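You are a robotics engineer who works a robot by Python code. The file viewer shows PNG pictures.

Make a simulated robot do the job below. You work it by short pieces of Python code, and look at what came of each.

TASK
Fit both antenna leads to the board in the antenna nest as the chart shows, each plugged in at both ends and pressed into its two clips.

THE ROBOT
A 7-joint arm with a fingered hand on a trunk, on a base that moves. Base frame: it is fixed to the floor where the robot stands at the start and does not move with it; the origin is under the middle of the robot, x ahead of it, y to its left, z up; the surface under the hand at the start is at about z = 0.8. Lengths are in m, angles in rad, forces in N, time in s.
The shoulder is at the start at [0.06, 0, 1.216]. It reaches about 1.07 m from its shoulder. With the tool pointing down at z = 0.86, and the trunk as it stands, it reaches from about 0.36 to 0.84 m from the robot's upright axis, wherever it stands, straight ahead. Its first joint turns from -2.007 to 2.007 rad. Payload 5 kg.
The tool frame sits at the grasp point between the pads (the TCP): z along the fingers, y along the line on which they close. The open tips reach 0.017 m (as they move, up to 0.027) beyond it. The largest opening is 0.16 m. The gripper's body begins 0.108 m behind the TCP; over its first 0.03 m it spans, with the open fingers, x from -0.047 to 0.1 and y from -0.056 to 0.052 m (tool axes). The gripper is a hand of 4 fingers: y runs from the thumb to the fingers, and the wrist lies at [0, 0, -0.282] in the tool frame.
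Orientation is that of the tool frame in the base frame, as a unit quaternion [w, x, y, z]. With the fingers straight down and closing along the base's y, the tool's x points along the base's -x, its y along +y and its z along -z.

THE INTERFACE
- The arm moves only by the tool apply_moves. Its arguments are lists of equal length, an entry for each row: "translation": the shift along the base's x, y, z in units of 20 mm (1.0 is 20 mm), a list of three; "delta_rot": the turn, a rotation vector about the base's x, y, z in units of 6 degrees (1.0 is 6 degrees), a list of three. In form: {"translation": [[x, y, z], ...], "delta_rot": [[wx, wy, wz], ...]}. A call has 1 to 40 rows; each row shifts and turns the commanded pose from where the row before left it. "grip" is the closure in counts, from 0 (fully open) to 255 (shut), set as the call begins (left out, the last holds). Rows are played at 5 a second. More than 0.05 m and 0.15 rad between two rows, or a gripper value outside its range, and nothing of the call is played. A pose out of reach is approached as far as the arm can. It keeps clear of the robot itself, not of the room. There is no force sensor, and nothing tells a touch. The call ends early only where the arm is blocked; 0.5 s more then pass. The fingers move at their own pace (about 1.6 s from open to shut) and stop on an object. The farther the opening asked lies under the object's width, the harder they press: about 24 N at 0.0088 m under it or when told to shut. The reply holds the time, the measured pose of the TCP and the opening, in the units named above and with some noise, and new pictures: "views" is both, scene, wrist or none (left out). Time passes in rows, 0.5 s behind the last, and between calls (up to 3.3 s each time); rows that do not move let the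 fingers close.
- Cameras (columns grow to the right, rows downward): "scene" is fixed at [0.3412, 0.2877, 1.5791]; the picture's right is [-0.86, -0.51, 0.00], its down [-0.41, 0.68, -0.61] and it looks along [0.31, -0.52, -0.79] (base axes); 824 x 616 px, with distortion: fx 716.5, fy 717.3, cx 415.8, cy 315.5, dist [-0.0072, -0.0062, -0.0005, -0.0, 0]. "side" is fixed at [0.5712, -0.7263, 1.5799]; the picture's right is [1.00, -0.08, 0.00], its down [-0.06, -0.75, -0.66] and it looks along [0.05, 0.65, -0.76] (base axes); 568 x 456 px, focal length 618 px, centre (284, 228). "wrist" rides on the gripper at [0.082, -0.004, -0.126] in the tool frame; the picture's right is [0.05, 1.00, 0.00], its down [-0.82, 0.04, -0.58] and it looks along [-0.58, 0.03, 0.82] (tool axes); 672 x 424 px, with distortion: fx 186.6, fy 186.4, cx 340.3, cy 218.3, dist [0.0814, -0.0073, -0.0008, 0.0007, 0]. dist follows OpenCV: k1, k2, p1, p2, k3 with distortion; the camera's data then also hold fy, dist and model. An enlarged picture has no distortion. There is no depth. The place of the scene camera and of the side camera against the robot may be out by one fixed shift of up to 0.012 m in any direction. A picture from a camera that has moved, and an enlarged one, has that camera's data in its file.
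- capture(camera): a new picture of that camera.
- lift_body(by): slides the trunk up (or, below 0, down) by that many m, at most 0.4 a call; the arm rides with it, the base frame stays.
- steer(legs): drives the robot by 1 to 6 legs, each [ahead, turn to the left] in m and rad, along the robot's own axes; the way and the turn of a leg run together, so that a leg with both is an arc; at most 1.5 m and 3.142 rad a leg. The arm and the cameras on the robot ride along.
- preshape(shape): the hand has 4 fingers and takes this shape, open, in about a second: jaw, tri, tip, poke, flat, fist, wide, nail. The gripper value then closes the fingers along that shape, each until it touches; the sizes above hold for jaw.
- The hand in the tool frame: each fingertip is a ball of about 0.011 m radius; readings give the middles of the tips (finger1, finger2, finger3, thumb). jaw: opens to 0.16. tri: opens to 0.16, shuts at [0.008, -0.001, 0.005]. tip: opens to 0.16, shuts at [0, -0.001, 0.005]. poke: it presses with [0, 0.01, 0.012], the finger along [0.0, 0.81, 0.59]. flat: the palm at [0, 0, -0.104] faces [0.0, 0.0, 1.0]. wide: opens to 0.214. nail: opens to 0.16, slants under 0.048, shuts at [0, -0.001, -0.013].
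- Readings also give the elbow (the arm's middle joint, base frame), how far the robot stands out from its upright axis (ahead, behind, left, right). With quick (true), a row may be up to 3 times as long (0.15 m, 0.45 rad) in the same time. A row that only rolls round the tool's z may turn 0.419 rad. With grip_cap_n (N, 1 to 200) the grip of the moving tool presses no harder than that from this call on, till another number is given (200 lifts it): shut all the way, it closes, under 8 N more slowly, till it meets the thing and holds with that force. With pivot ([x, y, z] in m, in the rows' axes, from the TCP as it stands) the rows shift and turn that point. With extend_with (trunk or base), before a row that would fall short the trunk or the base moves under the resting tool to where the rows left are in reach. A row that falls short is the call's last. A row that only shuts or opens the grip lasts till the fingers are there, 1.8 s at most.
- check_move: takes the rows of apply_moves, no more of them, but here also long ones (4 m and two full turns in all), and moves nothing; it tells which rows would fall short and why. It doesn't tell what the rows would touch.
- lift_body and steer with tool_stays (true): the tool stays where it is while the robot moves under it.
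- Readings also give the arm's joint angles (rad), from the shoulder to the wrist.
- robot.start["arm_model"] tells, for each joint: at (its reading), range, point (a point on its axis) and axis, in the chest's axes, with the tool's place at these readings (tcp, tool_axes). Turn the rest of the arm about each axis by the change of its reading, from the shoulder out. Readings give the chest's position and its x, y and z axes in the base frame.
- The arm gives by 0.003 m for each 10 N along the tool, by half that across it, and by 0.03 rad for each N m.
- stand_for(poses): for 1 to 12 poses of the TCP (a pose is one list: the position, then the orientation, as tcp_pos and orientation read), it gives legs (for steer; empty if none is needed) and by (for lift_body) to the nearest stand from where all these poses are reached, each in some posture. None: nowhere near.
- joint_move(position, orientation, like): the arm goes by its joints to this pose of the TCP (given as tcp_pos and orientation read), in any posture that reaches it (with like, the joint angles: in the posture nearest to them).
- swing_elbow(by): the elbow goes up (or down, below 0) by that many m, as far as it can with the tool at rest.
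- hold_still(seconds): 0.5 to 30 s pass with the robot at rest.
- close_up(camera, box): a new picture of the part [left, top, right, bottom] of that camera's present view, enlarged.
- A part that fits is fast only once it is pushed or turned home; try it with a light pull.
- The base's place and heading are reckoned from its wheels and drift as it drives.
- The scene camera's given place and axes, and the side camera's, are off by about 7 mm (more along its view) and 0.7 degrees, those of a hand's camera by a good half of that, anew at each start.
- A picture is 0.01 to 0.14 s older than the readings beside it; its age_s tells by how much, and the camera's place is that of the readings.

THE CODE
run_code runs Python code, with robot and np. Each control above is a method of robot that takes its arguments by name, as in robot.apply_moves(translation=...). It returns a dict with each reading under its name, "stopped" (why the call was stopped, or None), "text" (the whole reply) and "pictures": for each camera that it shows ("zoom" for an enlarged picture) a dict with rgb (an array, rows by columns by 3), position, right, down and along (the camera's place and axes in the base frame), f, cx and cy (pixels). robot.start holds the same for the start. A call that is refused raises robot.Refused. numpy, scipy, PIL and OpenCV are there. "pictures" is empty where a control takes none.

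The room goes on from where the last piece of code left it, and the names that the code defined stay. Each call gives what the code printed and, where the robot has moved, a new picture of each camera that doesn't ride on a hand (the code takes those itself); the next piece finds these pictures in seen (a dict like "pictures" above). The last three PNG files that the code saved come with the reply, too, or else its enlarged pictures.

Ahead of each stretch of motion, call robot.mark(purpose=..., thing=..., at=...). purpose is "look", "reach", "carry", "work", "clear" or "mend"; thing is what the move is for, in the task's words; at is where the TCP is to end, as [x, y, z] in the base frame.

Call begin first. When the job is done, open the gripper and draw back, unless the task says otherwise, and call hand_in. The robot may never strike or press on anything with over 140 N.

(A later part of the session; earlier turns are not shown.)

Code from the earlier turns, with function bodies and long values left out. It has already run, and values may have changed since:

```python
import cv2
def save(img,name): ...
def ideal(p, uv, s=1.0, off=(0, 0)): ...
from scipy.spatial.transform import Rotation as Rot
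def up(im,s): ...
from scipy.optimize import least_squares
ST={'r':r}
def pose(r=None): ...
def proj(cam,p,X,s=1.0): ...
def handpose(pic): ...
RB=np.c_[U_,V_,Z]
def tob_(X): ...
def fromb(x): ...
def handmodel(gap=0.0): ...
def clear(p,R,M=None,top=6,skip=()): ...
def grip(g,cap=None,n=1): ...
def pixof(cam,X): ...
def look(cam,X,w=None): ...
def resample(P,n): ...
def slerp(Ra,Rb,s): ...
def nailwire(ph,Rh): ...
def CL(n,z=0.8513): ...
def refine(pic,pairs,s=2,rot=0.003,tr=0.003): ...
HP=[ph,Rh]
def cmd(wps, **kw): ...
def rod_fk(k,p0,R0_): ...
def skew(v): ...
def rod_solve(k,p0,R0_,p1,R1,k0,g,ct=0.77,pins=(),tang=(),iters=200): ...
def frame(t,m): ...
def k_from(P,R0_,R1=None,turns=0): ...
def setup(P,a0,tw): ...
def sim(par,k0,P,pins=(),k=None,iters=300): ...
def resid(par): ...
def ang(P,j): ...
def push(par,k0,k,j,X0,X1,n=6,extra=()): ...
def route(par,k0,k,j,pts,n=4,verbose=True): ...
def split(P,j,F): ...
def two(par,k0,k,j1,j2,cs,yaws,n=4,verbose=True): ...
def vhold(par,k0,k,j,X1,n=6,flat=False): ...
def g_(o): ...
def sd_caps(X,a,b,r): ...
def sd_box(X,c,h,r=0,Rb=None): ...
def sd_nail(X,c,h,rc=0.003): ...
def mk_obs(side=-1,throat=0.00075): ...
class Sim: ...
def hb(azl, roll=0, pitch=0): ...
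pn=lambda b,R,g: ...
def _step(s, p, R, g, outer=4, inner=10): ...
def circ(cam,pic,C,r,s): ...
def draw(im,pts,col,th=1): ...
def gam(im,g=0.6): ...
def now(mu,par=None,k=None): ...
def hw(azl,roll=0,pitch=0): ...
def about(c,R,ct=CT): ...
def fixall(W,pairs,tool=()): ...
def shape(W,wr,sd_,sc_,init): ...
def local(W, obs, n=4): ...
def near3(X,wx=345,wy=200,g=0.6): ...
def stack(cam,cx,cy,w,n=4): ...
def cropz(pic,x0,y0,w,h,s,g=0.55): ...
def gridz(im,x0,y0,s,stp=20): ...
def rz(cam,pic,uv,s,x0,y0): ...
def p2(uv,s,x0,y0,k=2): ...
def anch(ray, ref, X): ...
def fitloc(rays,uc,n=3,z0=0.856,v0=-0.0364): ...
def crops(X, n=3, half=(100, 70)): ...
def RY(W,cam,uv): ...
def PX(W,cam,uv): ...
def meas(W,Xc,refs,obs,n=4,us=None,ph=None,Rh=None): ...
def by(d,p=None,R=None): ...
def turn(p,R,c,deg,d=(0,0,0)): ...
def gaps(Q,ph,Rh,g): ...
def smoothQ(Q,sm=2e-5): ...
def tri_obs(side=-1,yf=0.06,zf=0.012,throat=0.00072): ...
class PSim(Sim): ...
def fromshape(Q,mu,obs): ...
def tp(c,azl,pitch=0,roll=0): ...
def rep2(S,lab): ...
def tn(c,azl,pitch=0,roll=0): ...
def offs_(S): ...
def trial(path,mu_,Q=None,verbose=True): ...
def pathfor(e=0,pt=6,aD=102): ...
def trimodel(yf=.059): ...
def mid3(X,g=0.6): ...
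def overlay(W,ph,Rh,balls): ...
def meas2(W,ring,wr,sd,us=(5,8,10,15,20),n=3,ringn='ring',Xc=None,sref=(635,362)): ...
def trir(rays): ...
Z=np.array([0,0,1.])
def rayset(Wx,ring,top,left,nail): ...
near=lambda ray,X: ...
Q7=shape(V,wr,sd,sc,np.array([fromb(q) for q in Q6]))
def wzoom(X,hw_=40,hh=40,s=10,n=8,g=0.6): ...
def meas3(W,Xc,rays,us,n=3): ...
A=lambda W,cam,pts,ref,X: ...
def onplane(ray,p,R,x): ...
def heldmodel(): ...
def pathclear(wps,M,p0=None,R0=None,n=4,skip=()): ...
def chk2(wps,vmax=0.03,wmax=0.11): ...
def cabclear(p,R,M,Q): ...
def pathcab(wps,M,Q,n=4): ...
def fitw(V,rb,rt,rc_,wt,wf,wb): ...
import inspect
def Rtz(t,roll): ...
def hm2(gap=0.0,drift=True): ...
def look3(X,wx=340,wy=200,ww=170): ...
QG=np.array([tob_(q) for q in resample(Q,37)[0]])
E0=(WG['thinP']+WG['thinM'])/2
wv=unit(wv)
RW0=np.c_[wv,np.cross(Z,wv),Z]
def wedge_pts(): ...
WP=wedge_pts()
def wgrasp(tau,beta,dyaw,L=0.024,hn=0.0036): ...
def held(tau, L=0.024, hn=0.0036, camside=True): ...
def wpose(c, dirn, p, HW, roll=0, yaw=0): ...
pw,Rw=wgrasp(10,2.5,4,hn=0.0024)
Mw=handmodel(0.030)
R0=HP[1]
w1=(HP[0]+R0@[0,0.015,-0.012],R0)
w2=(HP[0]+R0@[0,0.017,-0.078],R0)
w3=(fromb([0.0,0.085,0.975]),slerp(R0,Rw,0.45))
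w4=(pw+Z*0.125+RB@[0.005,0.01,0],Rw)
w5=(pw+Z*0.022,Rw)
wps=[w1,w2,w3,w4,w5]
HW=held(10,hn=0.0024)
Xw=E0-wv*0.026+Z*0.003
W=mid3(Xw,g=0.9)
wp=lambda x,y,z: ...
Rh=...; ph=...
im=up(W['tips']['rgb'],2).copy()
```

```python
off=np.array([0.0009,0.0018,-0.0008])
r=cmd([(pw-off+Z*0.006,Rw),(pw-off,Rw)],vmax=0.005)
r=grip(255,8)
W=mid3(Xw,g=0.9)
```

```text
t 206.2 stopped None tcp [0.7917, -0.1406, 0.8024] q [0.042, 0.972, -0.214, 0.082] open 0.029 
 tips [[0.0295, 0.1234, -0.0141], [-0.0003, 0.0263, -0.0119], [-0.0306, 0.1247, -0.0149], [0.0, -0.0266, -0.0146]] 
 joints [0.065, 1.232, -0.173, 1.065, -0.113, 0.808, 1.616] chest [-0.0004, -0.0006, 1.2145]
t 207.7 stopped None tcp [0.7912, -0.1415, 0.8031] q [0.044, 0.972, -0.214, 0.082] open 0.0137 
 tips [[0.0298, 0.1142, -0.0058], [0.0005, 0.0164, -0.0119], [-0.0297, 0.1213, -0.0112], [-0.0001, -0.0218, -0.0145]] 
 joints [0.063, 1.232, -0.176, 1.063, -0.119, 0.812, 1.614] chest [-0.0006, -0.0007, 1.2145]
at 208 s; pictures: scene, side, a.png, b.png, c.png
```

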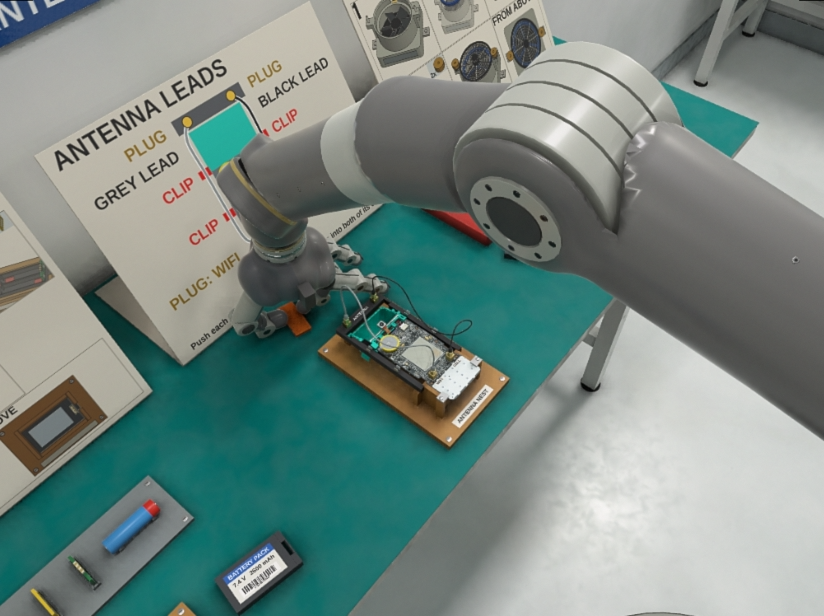

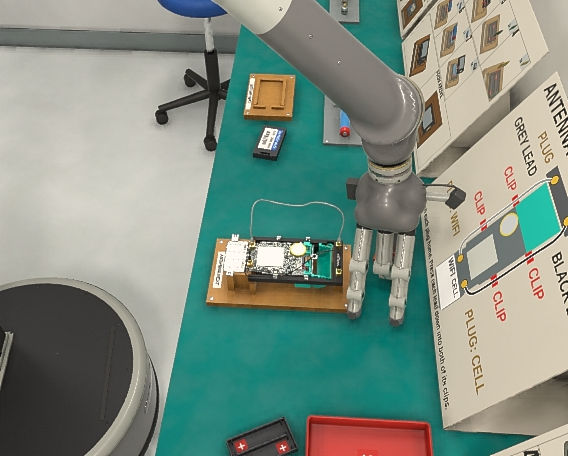

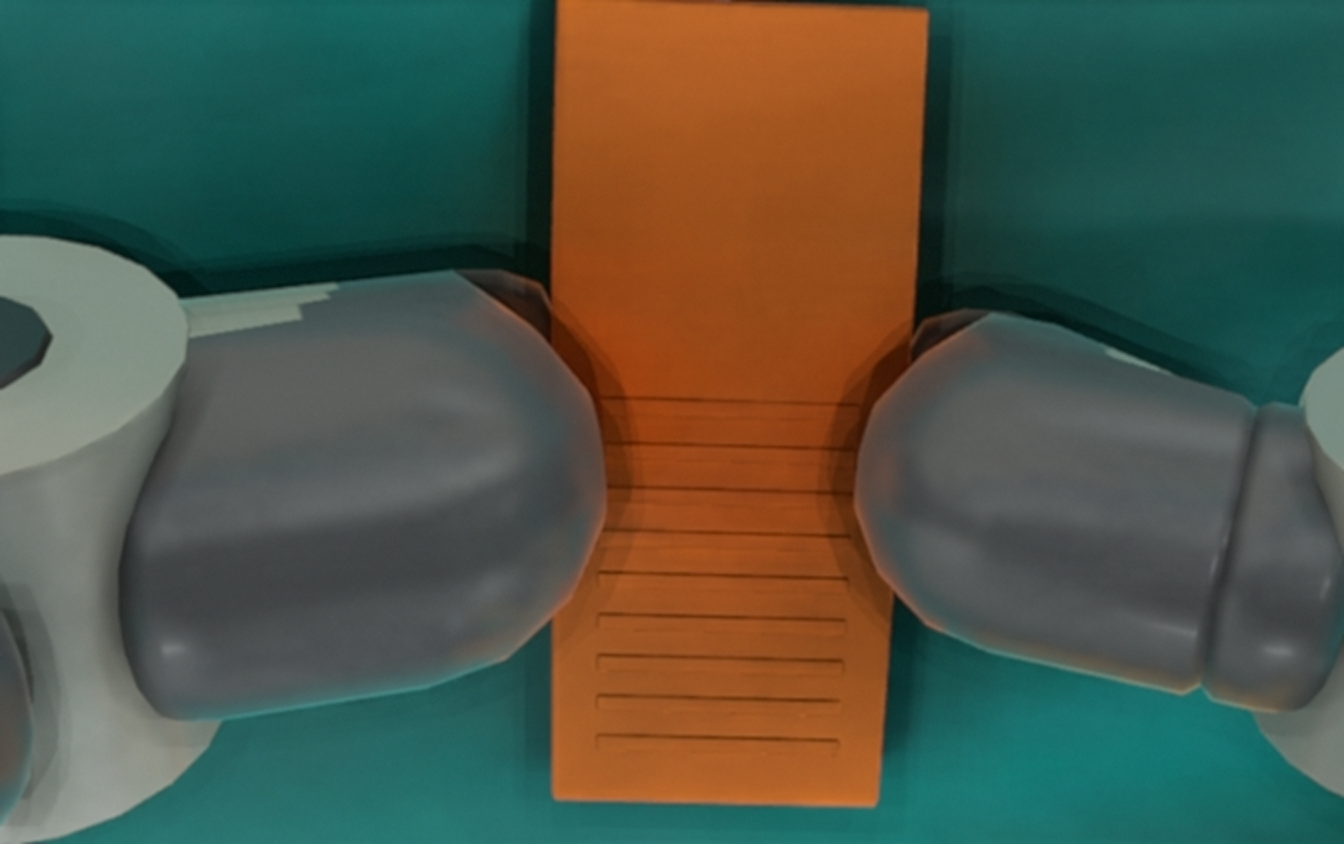

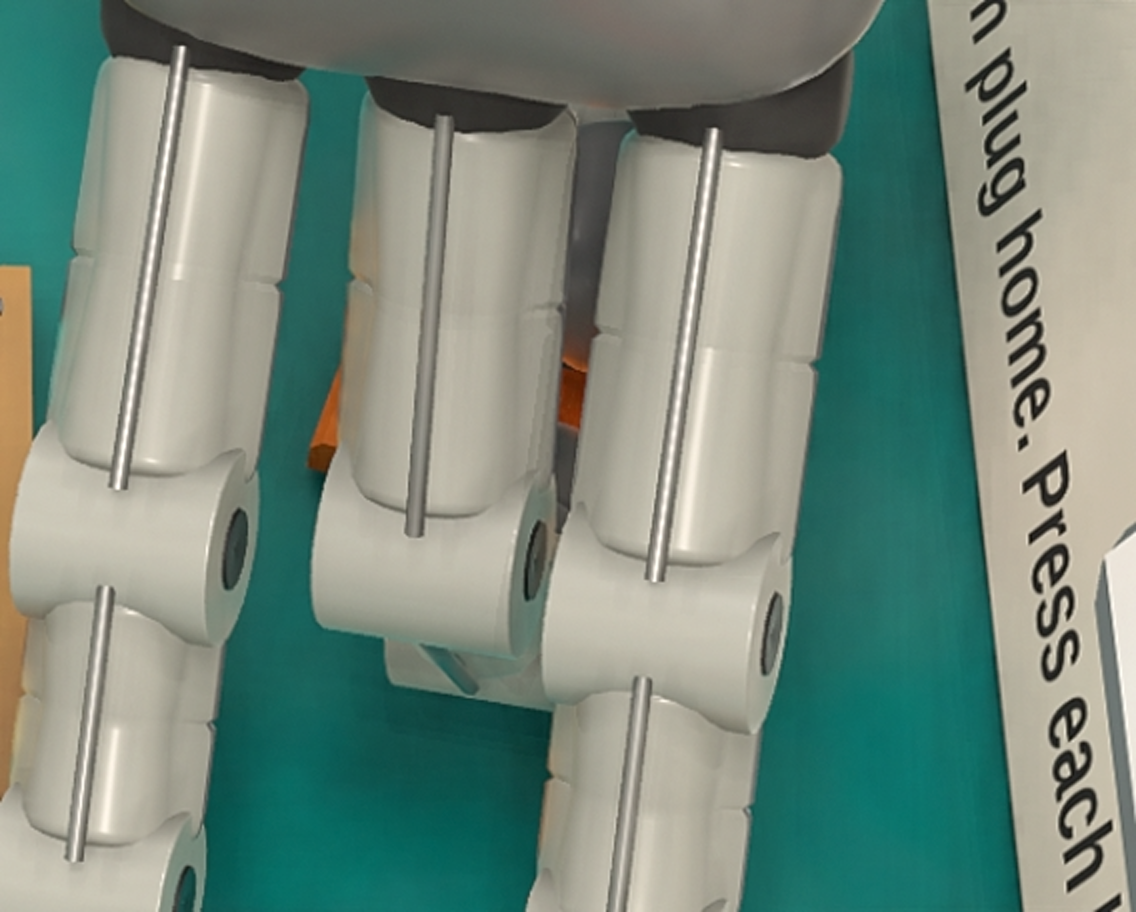

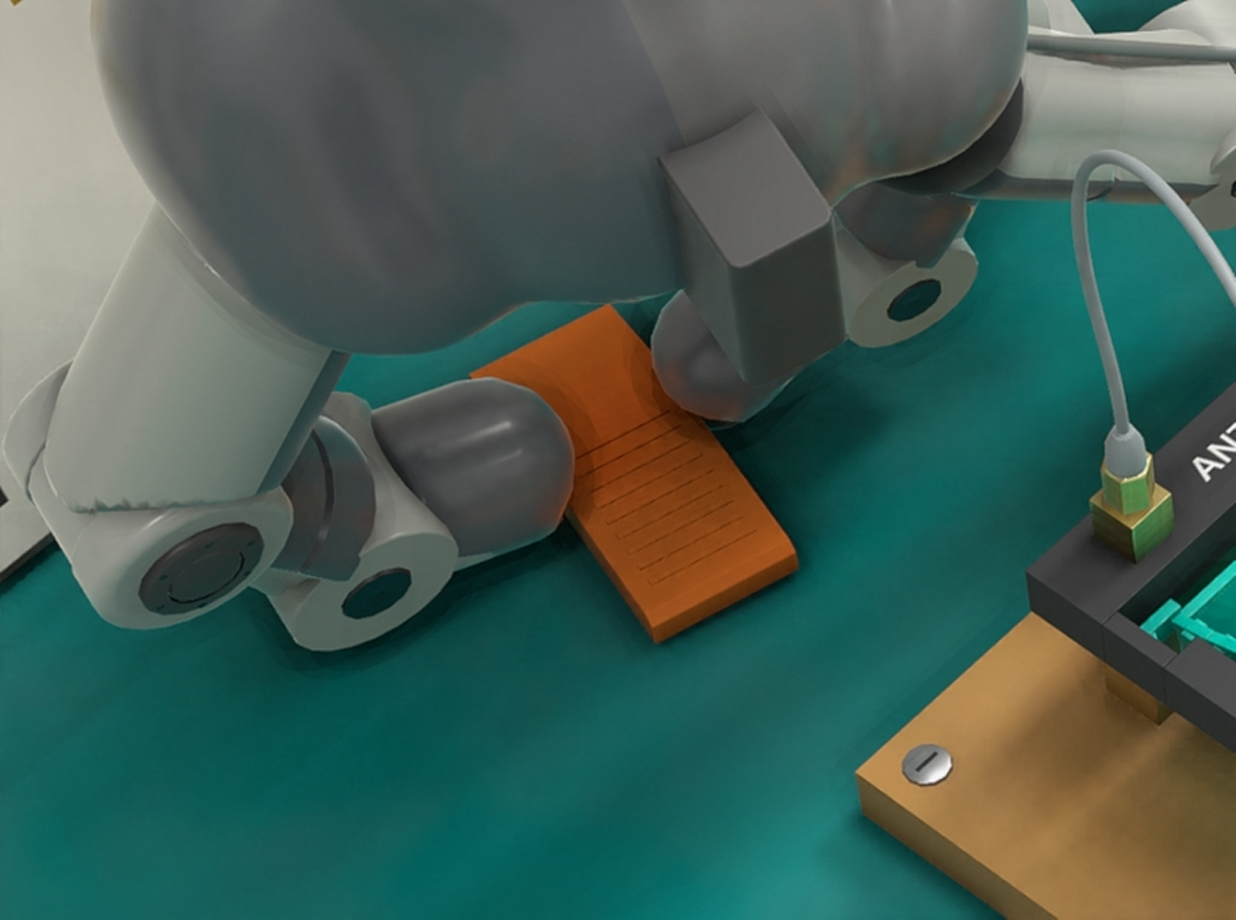

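```python
robot.mark(purpose='carry',thing='wedge to the black lead\'s clip',at=wpose([-96,-44,860],1,52,HW)[0].round(4).tolist())
r=cmd([(HP[0]+Z*0.028+RB@[0.004,0,0],Rw)],vmax=0.008)
W=mid3(pose()[0],g=0.9)
```

```text
t 209.3 stopped None tcp [0.7952, -0.1406, 0.8293] q [0.042, 0.972, -0.214, 0.082] open 0.0136 
 tips [[0.0298, 0.0951, 0.005], [0.0005, 0.0164, -0.0119], [-0.0303, 0.0959, 0.0038], [-0.0001, -0.0218, -0.0145]] 
 joints [0.061, 1.19, -0.18, 1.07, -0.122, 0.852, 1.597] chest [-0.0004, -0.0005, 1.2145]
at 209 s; pictures: scene, side, a.png, b.png, c.png
```

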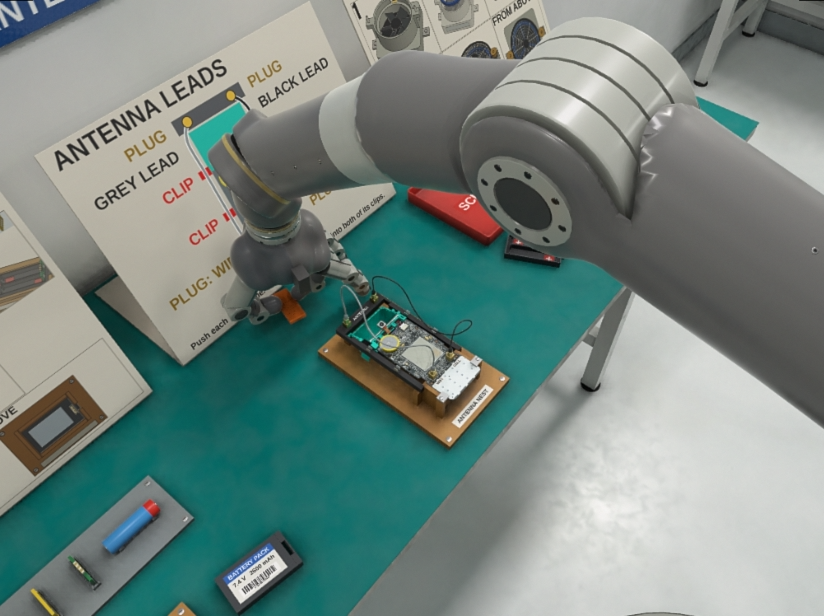

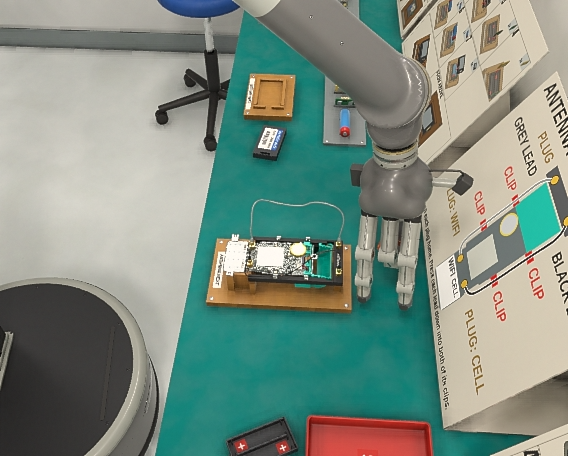

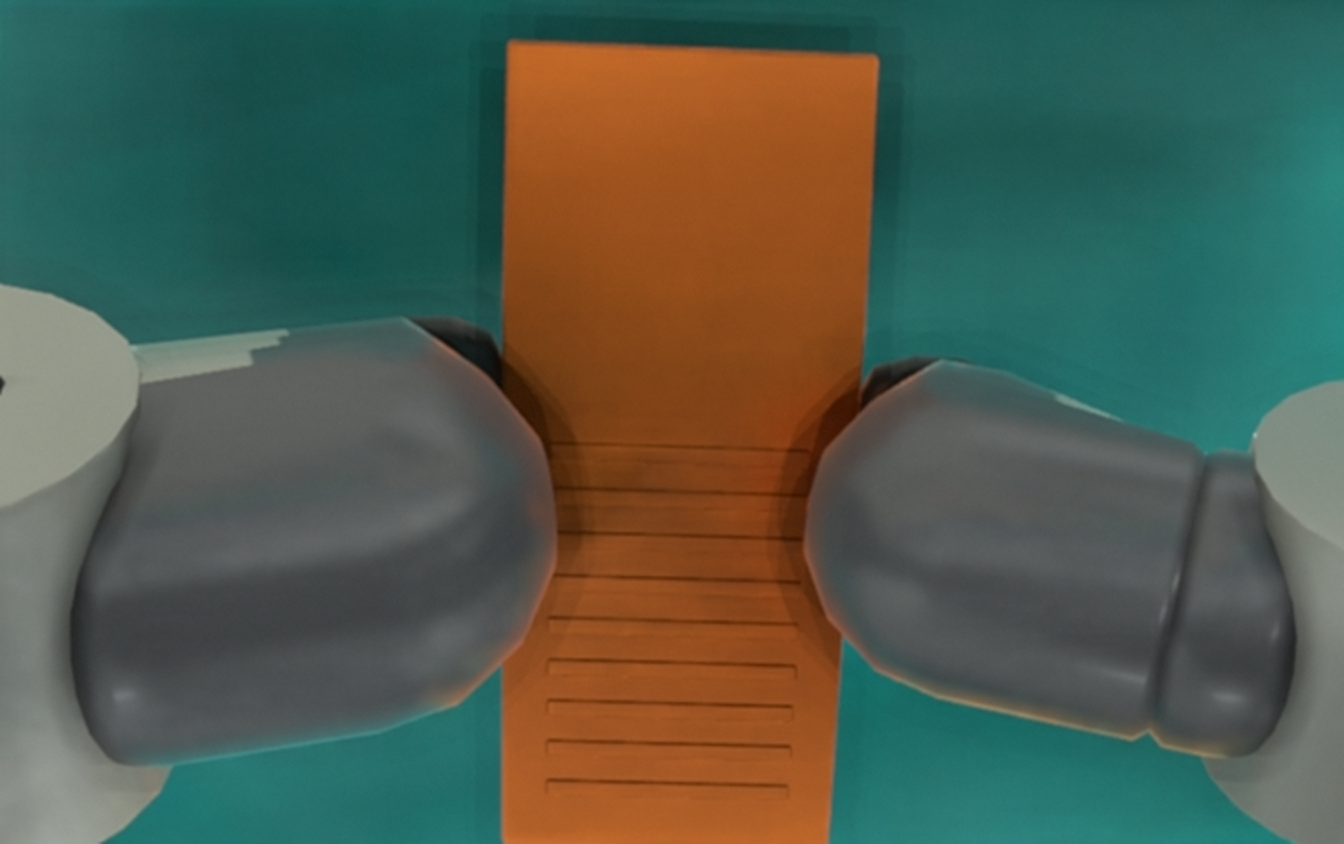

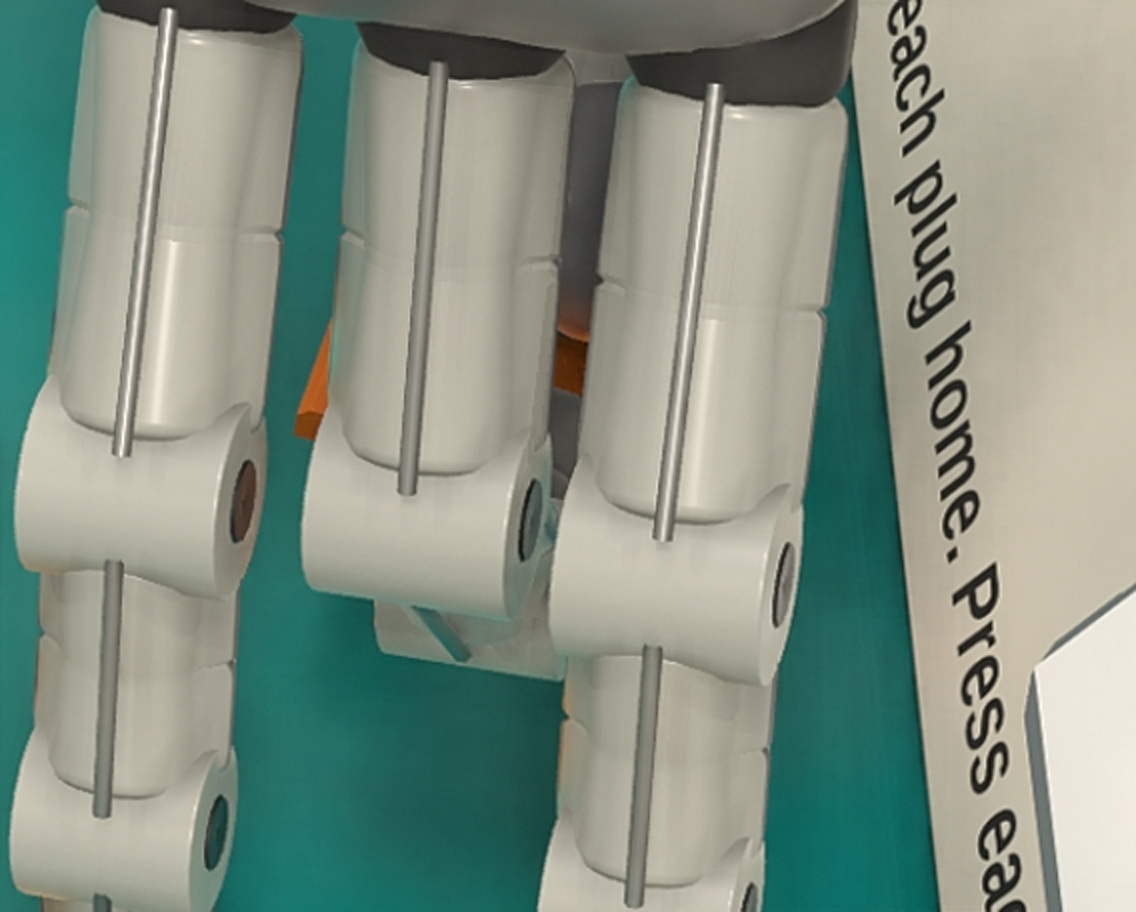

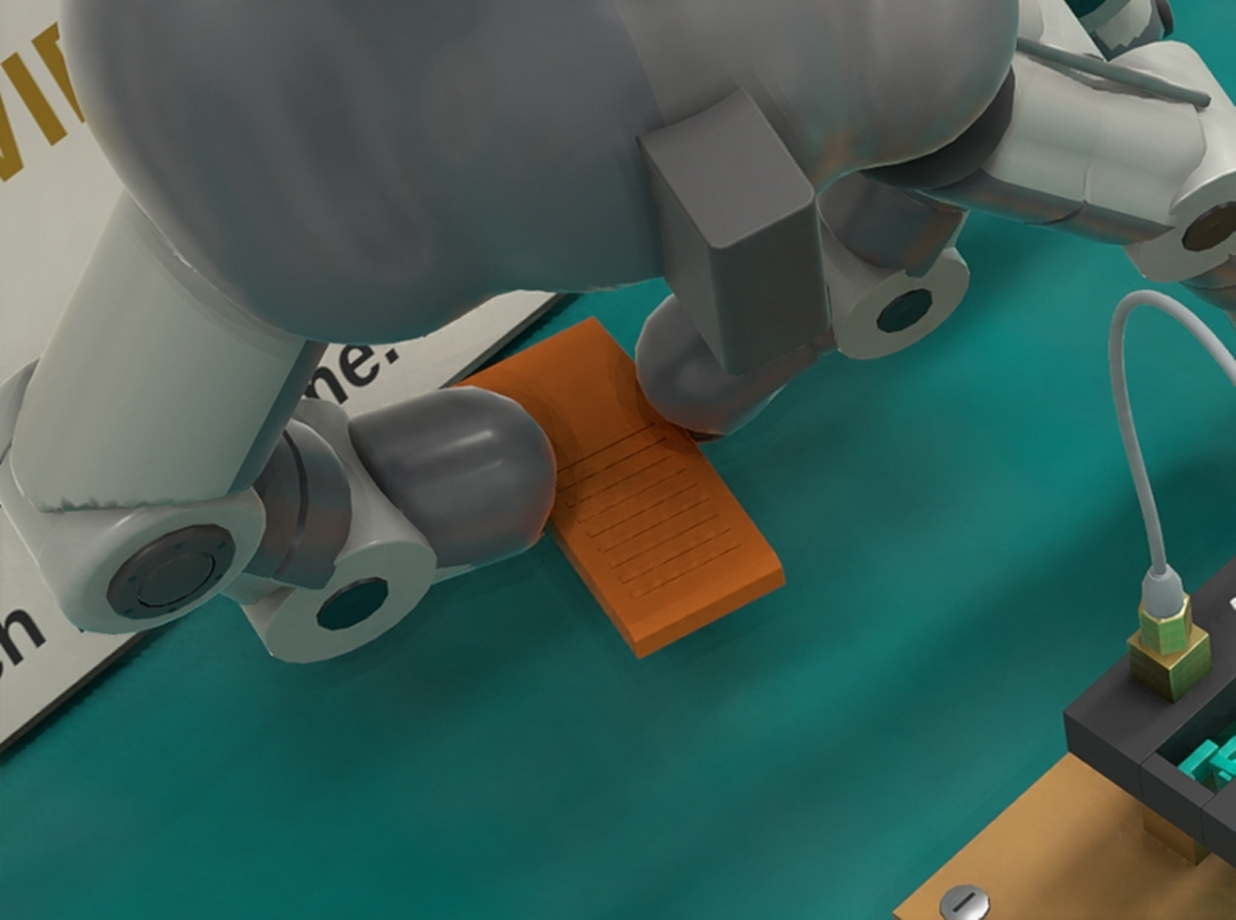

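```python
r=cmd([(HP[0]+Z*0.012,Rw)],vmax=0.004,grip=255,grip_cap_n=22)
W={'pose':ST['r'],'tips':stack('wrist',336,205,125,3),'side':look('side',pose()[0],90),'scene':look('scene',pose()[0],130)}
save(gam(up(W['tips']['rgb'],2),.8),'a');save(gam(up(W['side']['rgb'],2),.8),'b');save(gam(up(W['scene']['rgb'],1.5),.8),'c')
```

```text
t 210.7 stopped None tcp [0.7961, -0.1402, 0.8401] q [0.042, 0.972, -0.214, 0.083] open 0.0113 
 tips [[0.0301, 0.0946, 0.0033], [0.0001, 0.0158, -0.0111], [-0.0297, 0.095, 0.0048], [0.0003, -0.0212, -0.0129]] 
 joints [0.058, 1.173, -0.183, 1.075, -0.126, 0.866, 1.592] chest [-0.0004, -0.0006, 1.2145]
at 211 s; pictures: scene, side, a.png, b.png, c.png
```

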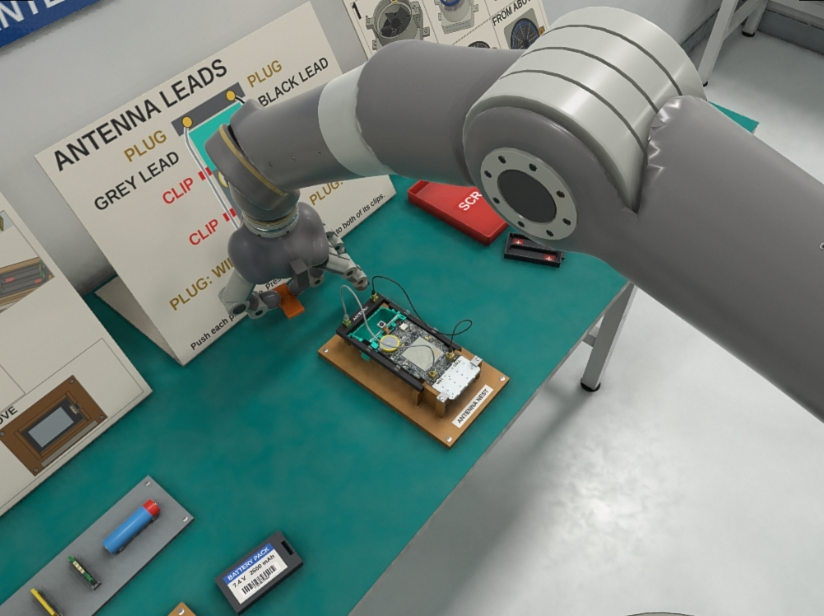

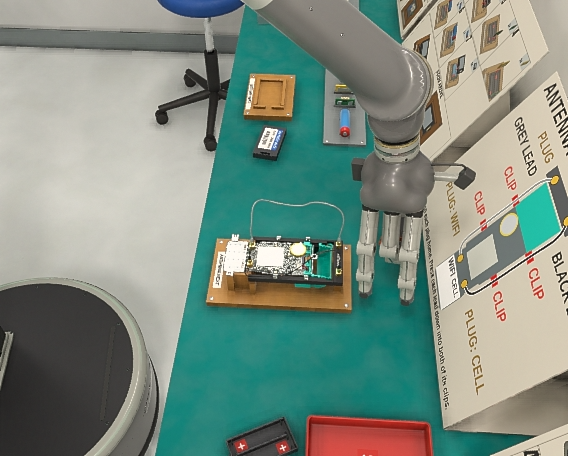

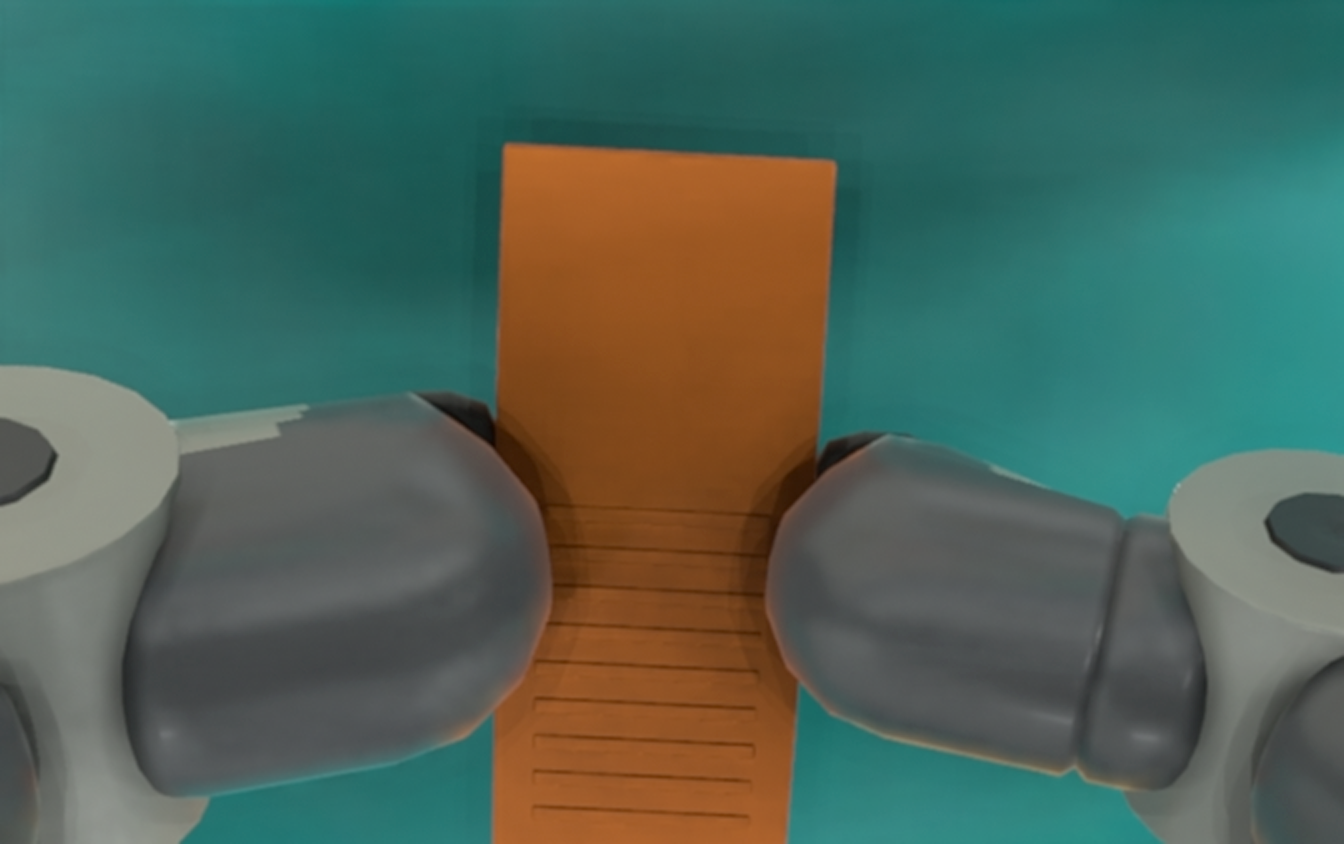

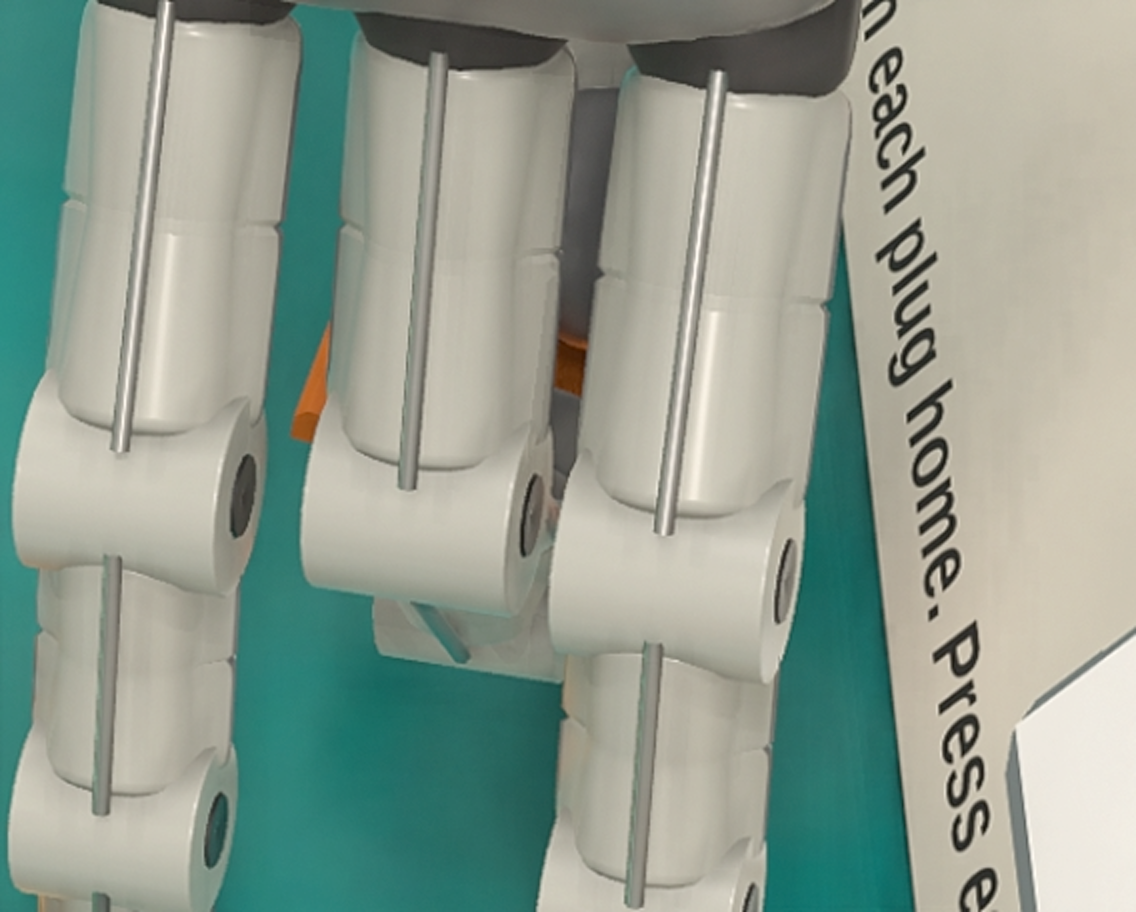

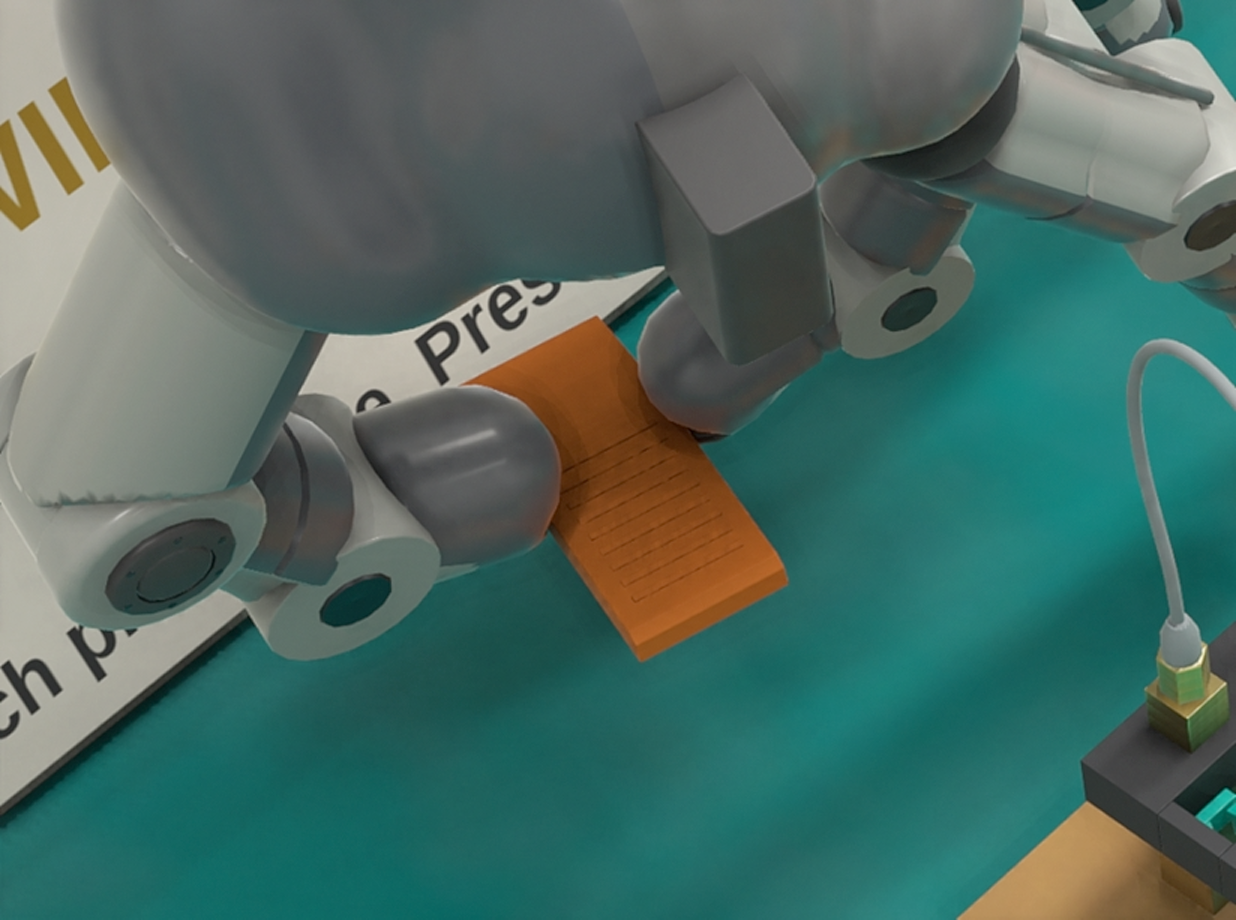

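```python
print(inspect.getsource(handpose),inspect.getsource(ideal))
W['tips']=stack('wrist',336,215,135,3)
save(gam(up(W['tips']['rgb'],2),.8),'a')
```

```text
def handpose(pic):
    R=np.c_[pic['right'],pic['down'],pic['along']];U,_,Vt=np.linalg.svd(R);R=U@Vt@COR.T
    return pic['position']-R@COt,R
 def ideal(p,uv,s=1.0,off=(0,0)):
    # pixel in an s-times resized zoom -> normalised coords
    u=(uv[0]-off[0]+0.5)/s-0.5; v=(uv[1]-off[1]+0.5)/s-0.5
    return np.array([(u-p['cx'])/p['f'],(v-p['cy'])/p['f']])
at 211 s; pictures: a.png
```

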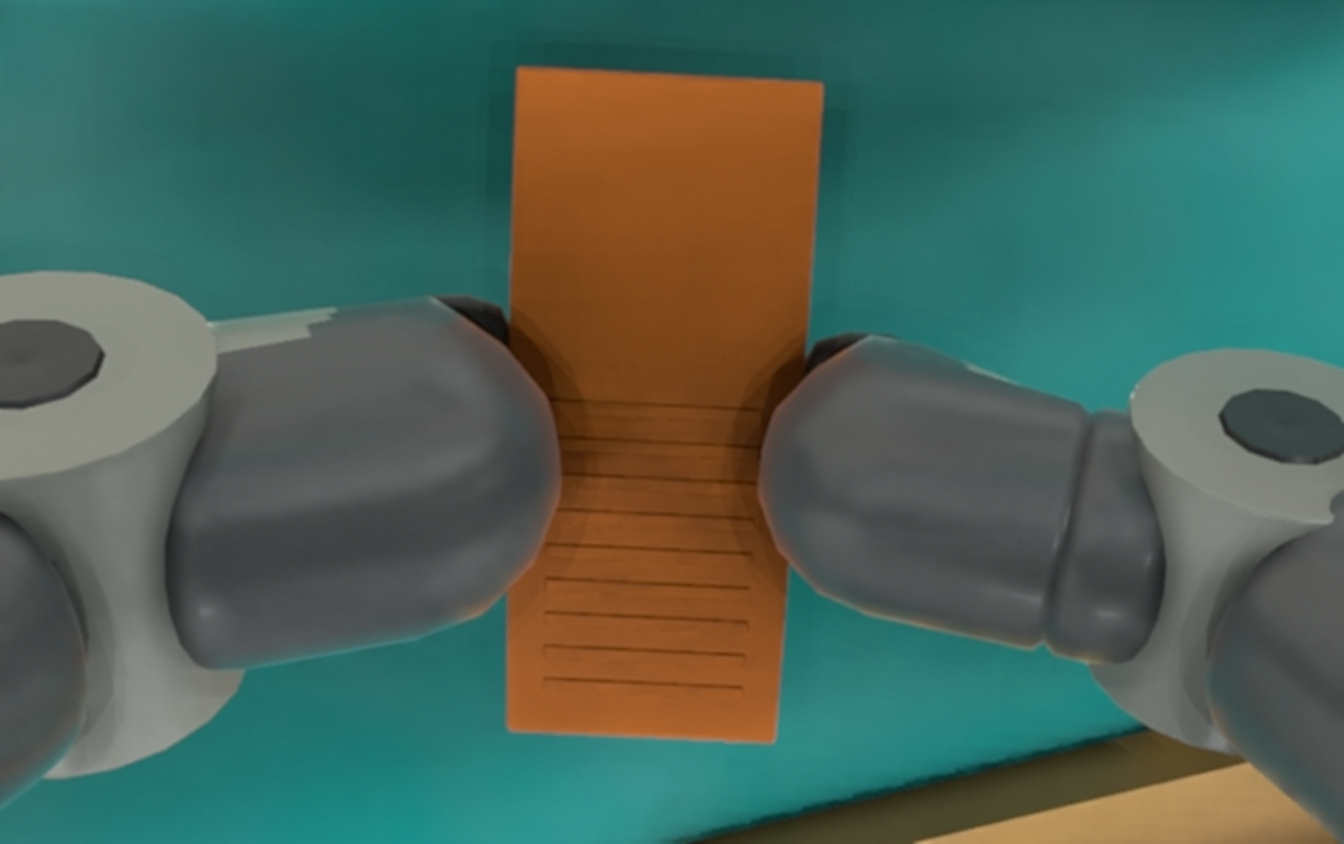

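```python
def fitwedge(W,wr,others,H0,sig=0.0015):
    ph,Rh=handpose(W['tips'])
    def f(x):
        Rt=Rot.from_rotvec(x[3:6]).as_matrix()@H0[1];e=H0[0]+x[:3];res=list((x[6:]+ph-HP[0])/sig)+list(x[:3]/0.003)+list(x[3:6]/0.08)
        for q,uv in wr: res+=list((proj('wrist',W['tips'],ph+Rh@(e+Rt@np.array(q)/1000),2)[0]-uv)/1.0)
        for cam,q,uv in others: res+=list((proj(cam,W[cam],ph+x[6:]+Rh@(e+Rt@np.array(q)/1000),2 if cam=='side' else 1.5)[0]-uv)/2.0)
        return np.array(res)
    s=least_squares(f,np.zeros(9),x_scale=[.001]*3+[.02]*3+[.001]*3);x=s.x;print(s.fun.round(1))
    H=(H0[0]+x[:3],Rot.from_rotvec(x[3:6]).as_matrix()@H0[1]);print('edge in tool',H[0]*1000,'\naxes',H[1].T,'\nhand-HP',(ph+x[6:]-HP[0])*1000);return H
HW=fitwedge(W,[((0,11.3,1.2),(516.5,67.5)),((0,-11.3,1.2),(824,84)),((-55.5,11.3,5.8),(507,730)),((-55.5,-11.3,5.8),(776,741))],
  [('scene',(0,-11.3,1.2),(598.5,316)),('scene',(-57,11.3,0),(642,662)),('scene',(-57,-11.3,0),(788.5,584)),('side',(-57,-11.3,0),(290,437))],held(10,hn=0.0024))
```

```text
[ 0.1  1.2 -1.6  0.5 -0.4 -0.3 -0.1  0.   0.   1.6  0.  -1.3 -0.9  1.1  0.6 -1.5  0.3 -1.1 -1.9  0.2  0.2  0.2  0.9 -0.7  0.3]
edge in tool [24.7687 -1.7797  4.5828] 
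axes [[ 0.9853  0.0043  0.1708]
 [ 0.0033 -1.      0.0062]
 [ 0.1708 -0.0055 -0.9853]] 
hand-HP [ 0.1679  1.7444 -2.4695]
at 211 s; pictures: none, as the robot has not moved
```

```python
def Mwedge(H):
    M=hm2(0.012);g=np.array([[x,y,z] for x in np.linspace(-.057,0,20) for y in np.linspace(-.0113,.0113,9) for z in(0,min(.0058,.0012-x*.27))])
    M['wedge']=H[0]+g@H[1].T
    for k in('park1','park3'): del M[k]
    return M
MW=Mwedge(HW)
print(tob_(CL('clipB2')),tob_(CL('clipB1')),tob_(CL('clipG2')),tob_(CL('clipG1')))
PCH=52
wA=wpose([-96.5,-43,863],1,PCH,HW)
w1=(HP[0]+Z*0.075+RB@[0,-0.01,0],slerp(HP[1],wA[1],0.1))
w2=(fromb([0.03,-0.03,0.975]),slerp(HP[1],wA[1],0.45))
w3=wpose([-85,-50,935],1,PCH,HW)
wps=[w1,w2,w3,wA]
pathclear(wps,MW,skip=('orange',));pathcab(wps,MW,QG,6);pathcab(wps,MW,Q7,6);chk2(wps)
for c in([-96.5,-43,848],[-87,-43,848],[-51.5,-44,848],[-42,-44,848]):
    w=wpose(c,1,PCH,HW);print(c,clear(*w,MW,3),cabclear(*w,MW,QG));chk2(wps+[w],0.04,0.13)
```

```text
[-0.0922 -0.036   0.8513] [-0.0473 -0.0359  0.8513] [-0.092   0.0369  0.8513] [-0.0471  0.0369  0.8513]
0 [(23.9, 'park3d', 'plug_antB'), (30.6, 'park3d', 'plug_antB'), (41.0, 'park3d', 'plug_antB'), (54.9, 'park3d', 'plug_antB')]
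1 [(69.1, 'park3d', 'plug_antB'), (88.8, 'park3d', 'plug_antB'), (100.4, 'wedge', 'plug_antB'), (107.5, 'wedge', 'plug_antB')]
2 [(88.9, 'wedge', 'plug_antB'), (80.6, 'wedge', 'plug_antB'), (86.2, 'wedge', 'plug_antB'), (80.8, 'wedge', 'plug_cell')]
3 [(64.6, 'wedge', 'plug_cell'), (47.5, 'wedge', 'clipB2'), (29.5, 'wedge', 'clipB2'), (11.6, 'wedge', 'clipB2')]
0 [(34.5, 'park3d'), (40.9, 'park3d'), (47.8, 'park3d'), (54.6, 'park3d'), (58.7, 'wedge'), (59.9, 'wedge')]
1 [(53.1, 'wedge'), (49.4, 'wedge'), (47.6, 'wedge'), (50.4, 'wedge'), (58.0, 'wedge'), (64.2, 'tdip')]
2 [(53.7, 'tdip'), (46.2, 'tdip'), (39.2, 'tdip'), (40.2, 'tdip'), (46.9, 'tdip'), (50.4, 'tdip')]
3 [(41.1, 'tdip'), (32.5, 'tdip'), (24.7, 'tdip'), (18.0, 'tdip'), (13.2, 'tdip'), (11.9, 'tdip')]
0 [(24.1, 'park3d'), (26.6, 'park3d'), (29.6, 'park3d'), (33.6, 'park3d'), (38.9, 'park3d'), (46.4, 'park3d')]
1 [(51.3, 'park3d'), (59.4, 'park3d'), (69.0, 'wedge'), (70.9, 'wedge'), (76.4, 'wedge'), (82.1, 'wedge')]
2 [(69.2, 'wedge'), (54.4, 'wedge'), (44.7, 'wedge'), (42.7, 'wedge'), (48.9, 'wedge'), (57.1, 'wedge')]
3 [(48.1, 'wedge'), (39.1, 'wedge'), (30.2, 'wedge'), (21.3, 'wedge'), (12.5, 'wedge'), (3.5, 'wedge')]
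16 rows every row is in reach
fingertips at the last pose, as now bent (base frame): [[0.585, -0.291, 0.859], [0.584, -0.211, 0.891], [0.541, -0.285, 0.898], [0.591, -0.175, 0.892]]
[-96.5, -43, 848] [(0.6, 'wedge', 'clipB2'), (14.7, 'ttip', 'plug_cell'), (15.5, 'tdip', 'can')] (15.0, 'tdip')
13 rows every row is in reach
fingertips at the last pose, as now bent (base frame): [[0.586, -0.291, 0.844], [0.585, -0.211, 0.876], [0.541, -0.285, 0.883], [0.591, -0.175, 0.877]]
[-87, -43, 848] [(0.1, 'wedge', 'clipB2'), (12.5, 'tnail', 'clipB2'), (15.2, 'ttip', 'clipB2')] (13.1, 'tdip')
13 rows every row is in reach
fingertips at the last pose, as now bent (base frame): [[0.595, -0.292, 0.844], [0.594, -0.213, 0.876], [0.55, -0.286, 0.883], [0.6, -0.176, 0.877]]
[-51.5, -44, 848] [(0.4, 'wedge', 'clipB1'), (14.0, 'tnail', 'teal'), (14.3, 'tdip', 'coin')] (7.1, 'tdip')
14 rows would fall short: row 14 (row 14: the arm is stretched; short by 0.012 m and 0.0 rad; no clear posture reaches the last pose from here; it does with the base 0.1 m ahead and 0.0 to the left; it does with the tool turned by [0.227, -0.401, -0.244] rad about the base axes; with extend_with the robot looks for a place from which the rows are in reach)
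fingertips at the last pose, as now bent (base frame): [[0.63, -0.298, 0.844], [0.629, -0.218, 0.876], [0.585, -0.292, 0.884], [0.635, -0.182, 0.878]
[-42, -44, 848] [(0.3, 'wedge', 'clipB1'), (10.9, 'tdip', 'camm'), (12.4, 'tnail', 'clipB1')] (2.8, 'tdip')
14 rows would fall short: row 13, 14 (row 13: the arm is stretched; short by 0.009 m and 0.0 rad; no clear posture reaches the last pose from here; it does with the base 0.1 m ahead and 0.0 to the left; it does with the tool turned by [0.227, -0.401, -0.244] rad about the base axes; with extend_with the robot looks for a place from which the rows are in reach)
fingertips at the last pose, as now bent (base frame): [[0.639, -0.299, 0.844], [0.638, -0.219, 0.876], [0.594, -0.293, 0.883], [0.645, -0.183, 0
at 211 s; pictures: scene, side
```

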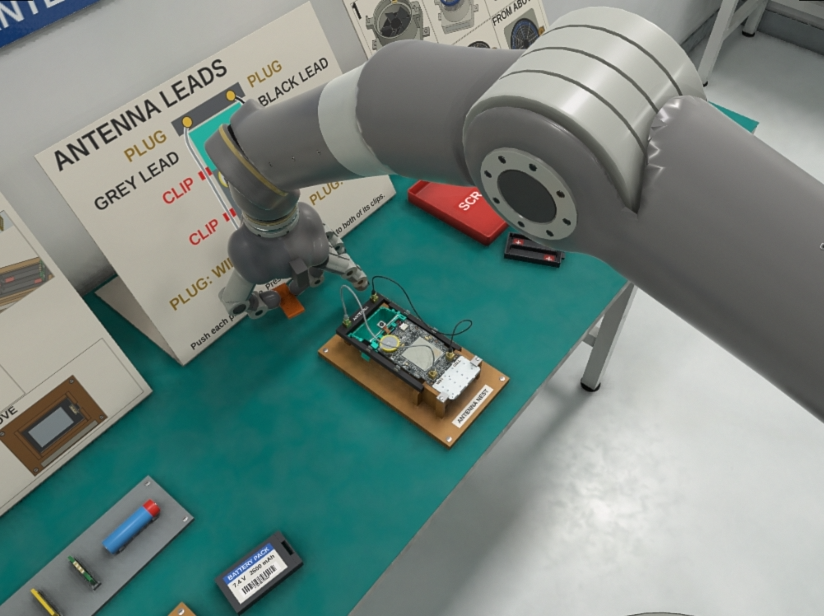

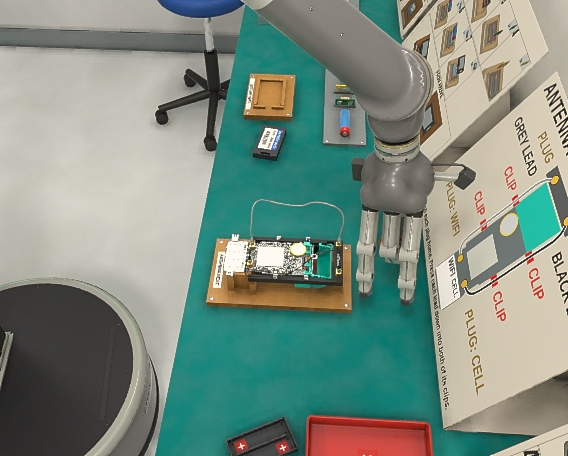

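```python
print({k:v for k,v in ST['r'].items() if k not in('pictures','text')})
Xg=fromb([-0.068,0.0,0.885])
W={'pose':ST['r'],'side':stack('side',*pixof('side',Xg),140,2),'scene':stack('scene',*pixof('scene',Xg),180,2)}
im=up(W['side']['rgb'],2).copy();im2=up(W['scene']['rgb'],1.5).copy()
for Qq in(Q7,QG):
    Qw=resample(np.array([fromb(q) for q in Qq]),200)[0]
    draw(im,proj('side',W['side'],Qw,2),(255,0,255));draw(im2,proj('scene',W['scene'],Qw,1.5),(255,0,255))
save(im,'b');save(im2,'c')
```

```text
{'stopped': None, 'time': 210.7, 'tcp_pos': [0.7961, -0.1402, 0.8401], 'orientation': [0.042, 0.972, -0.214, 0.083], 'opening': 0.0113, 'shape': 'nail', 'fingertips': [[0.0301, 0.0946, 0.0033], [0.0001, 0.0158, -0.0111], [-0.0297, 0.095, 0.0048], [0.0003, -0.0212, -0.0129]], 'joint angles': [0.058, 1.173, -0.183, 1.075, -0.126, 0.866, 1.592], 'elbow': [0.43, -0.031, 1.3294], "joints allow a turn about the tool's z of": [1.92, -5.061], 'trunk travel left (down, up)': [-0.825, 0.165], 'robot x, y, heading': [0.0021, -0.0006, -0.003], 'stands out': [0.877, 0.302, 0.345, 0.345], 'chest position': [-0.0004, -0.0006, 1.2145], 'chest axes': [[1.0, 0.0, -0.0001], [0.0, 1.0, 0.0], [0.0001, 0.0, 1.0]]}
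at 211 s; pictures: b.png, c.png
```

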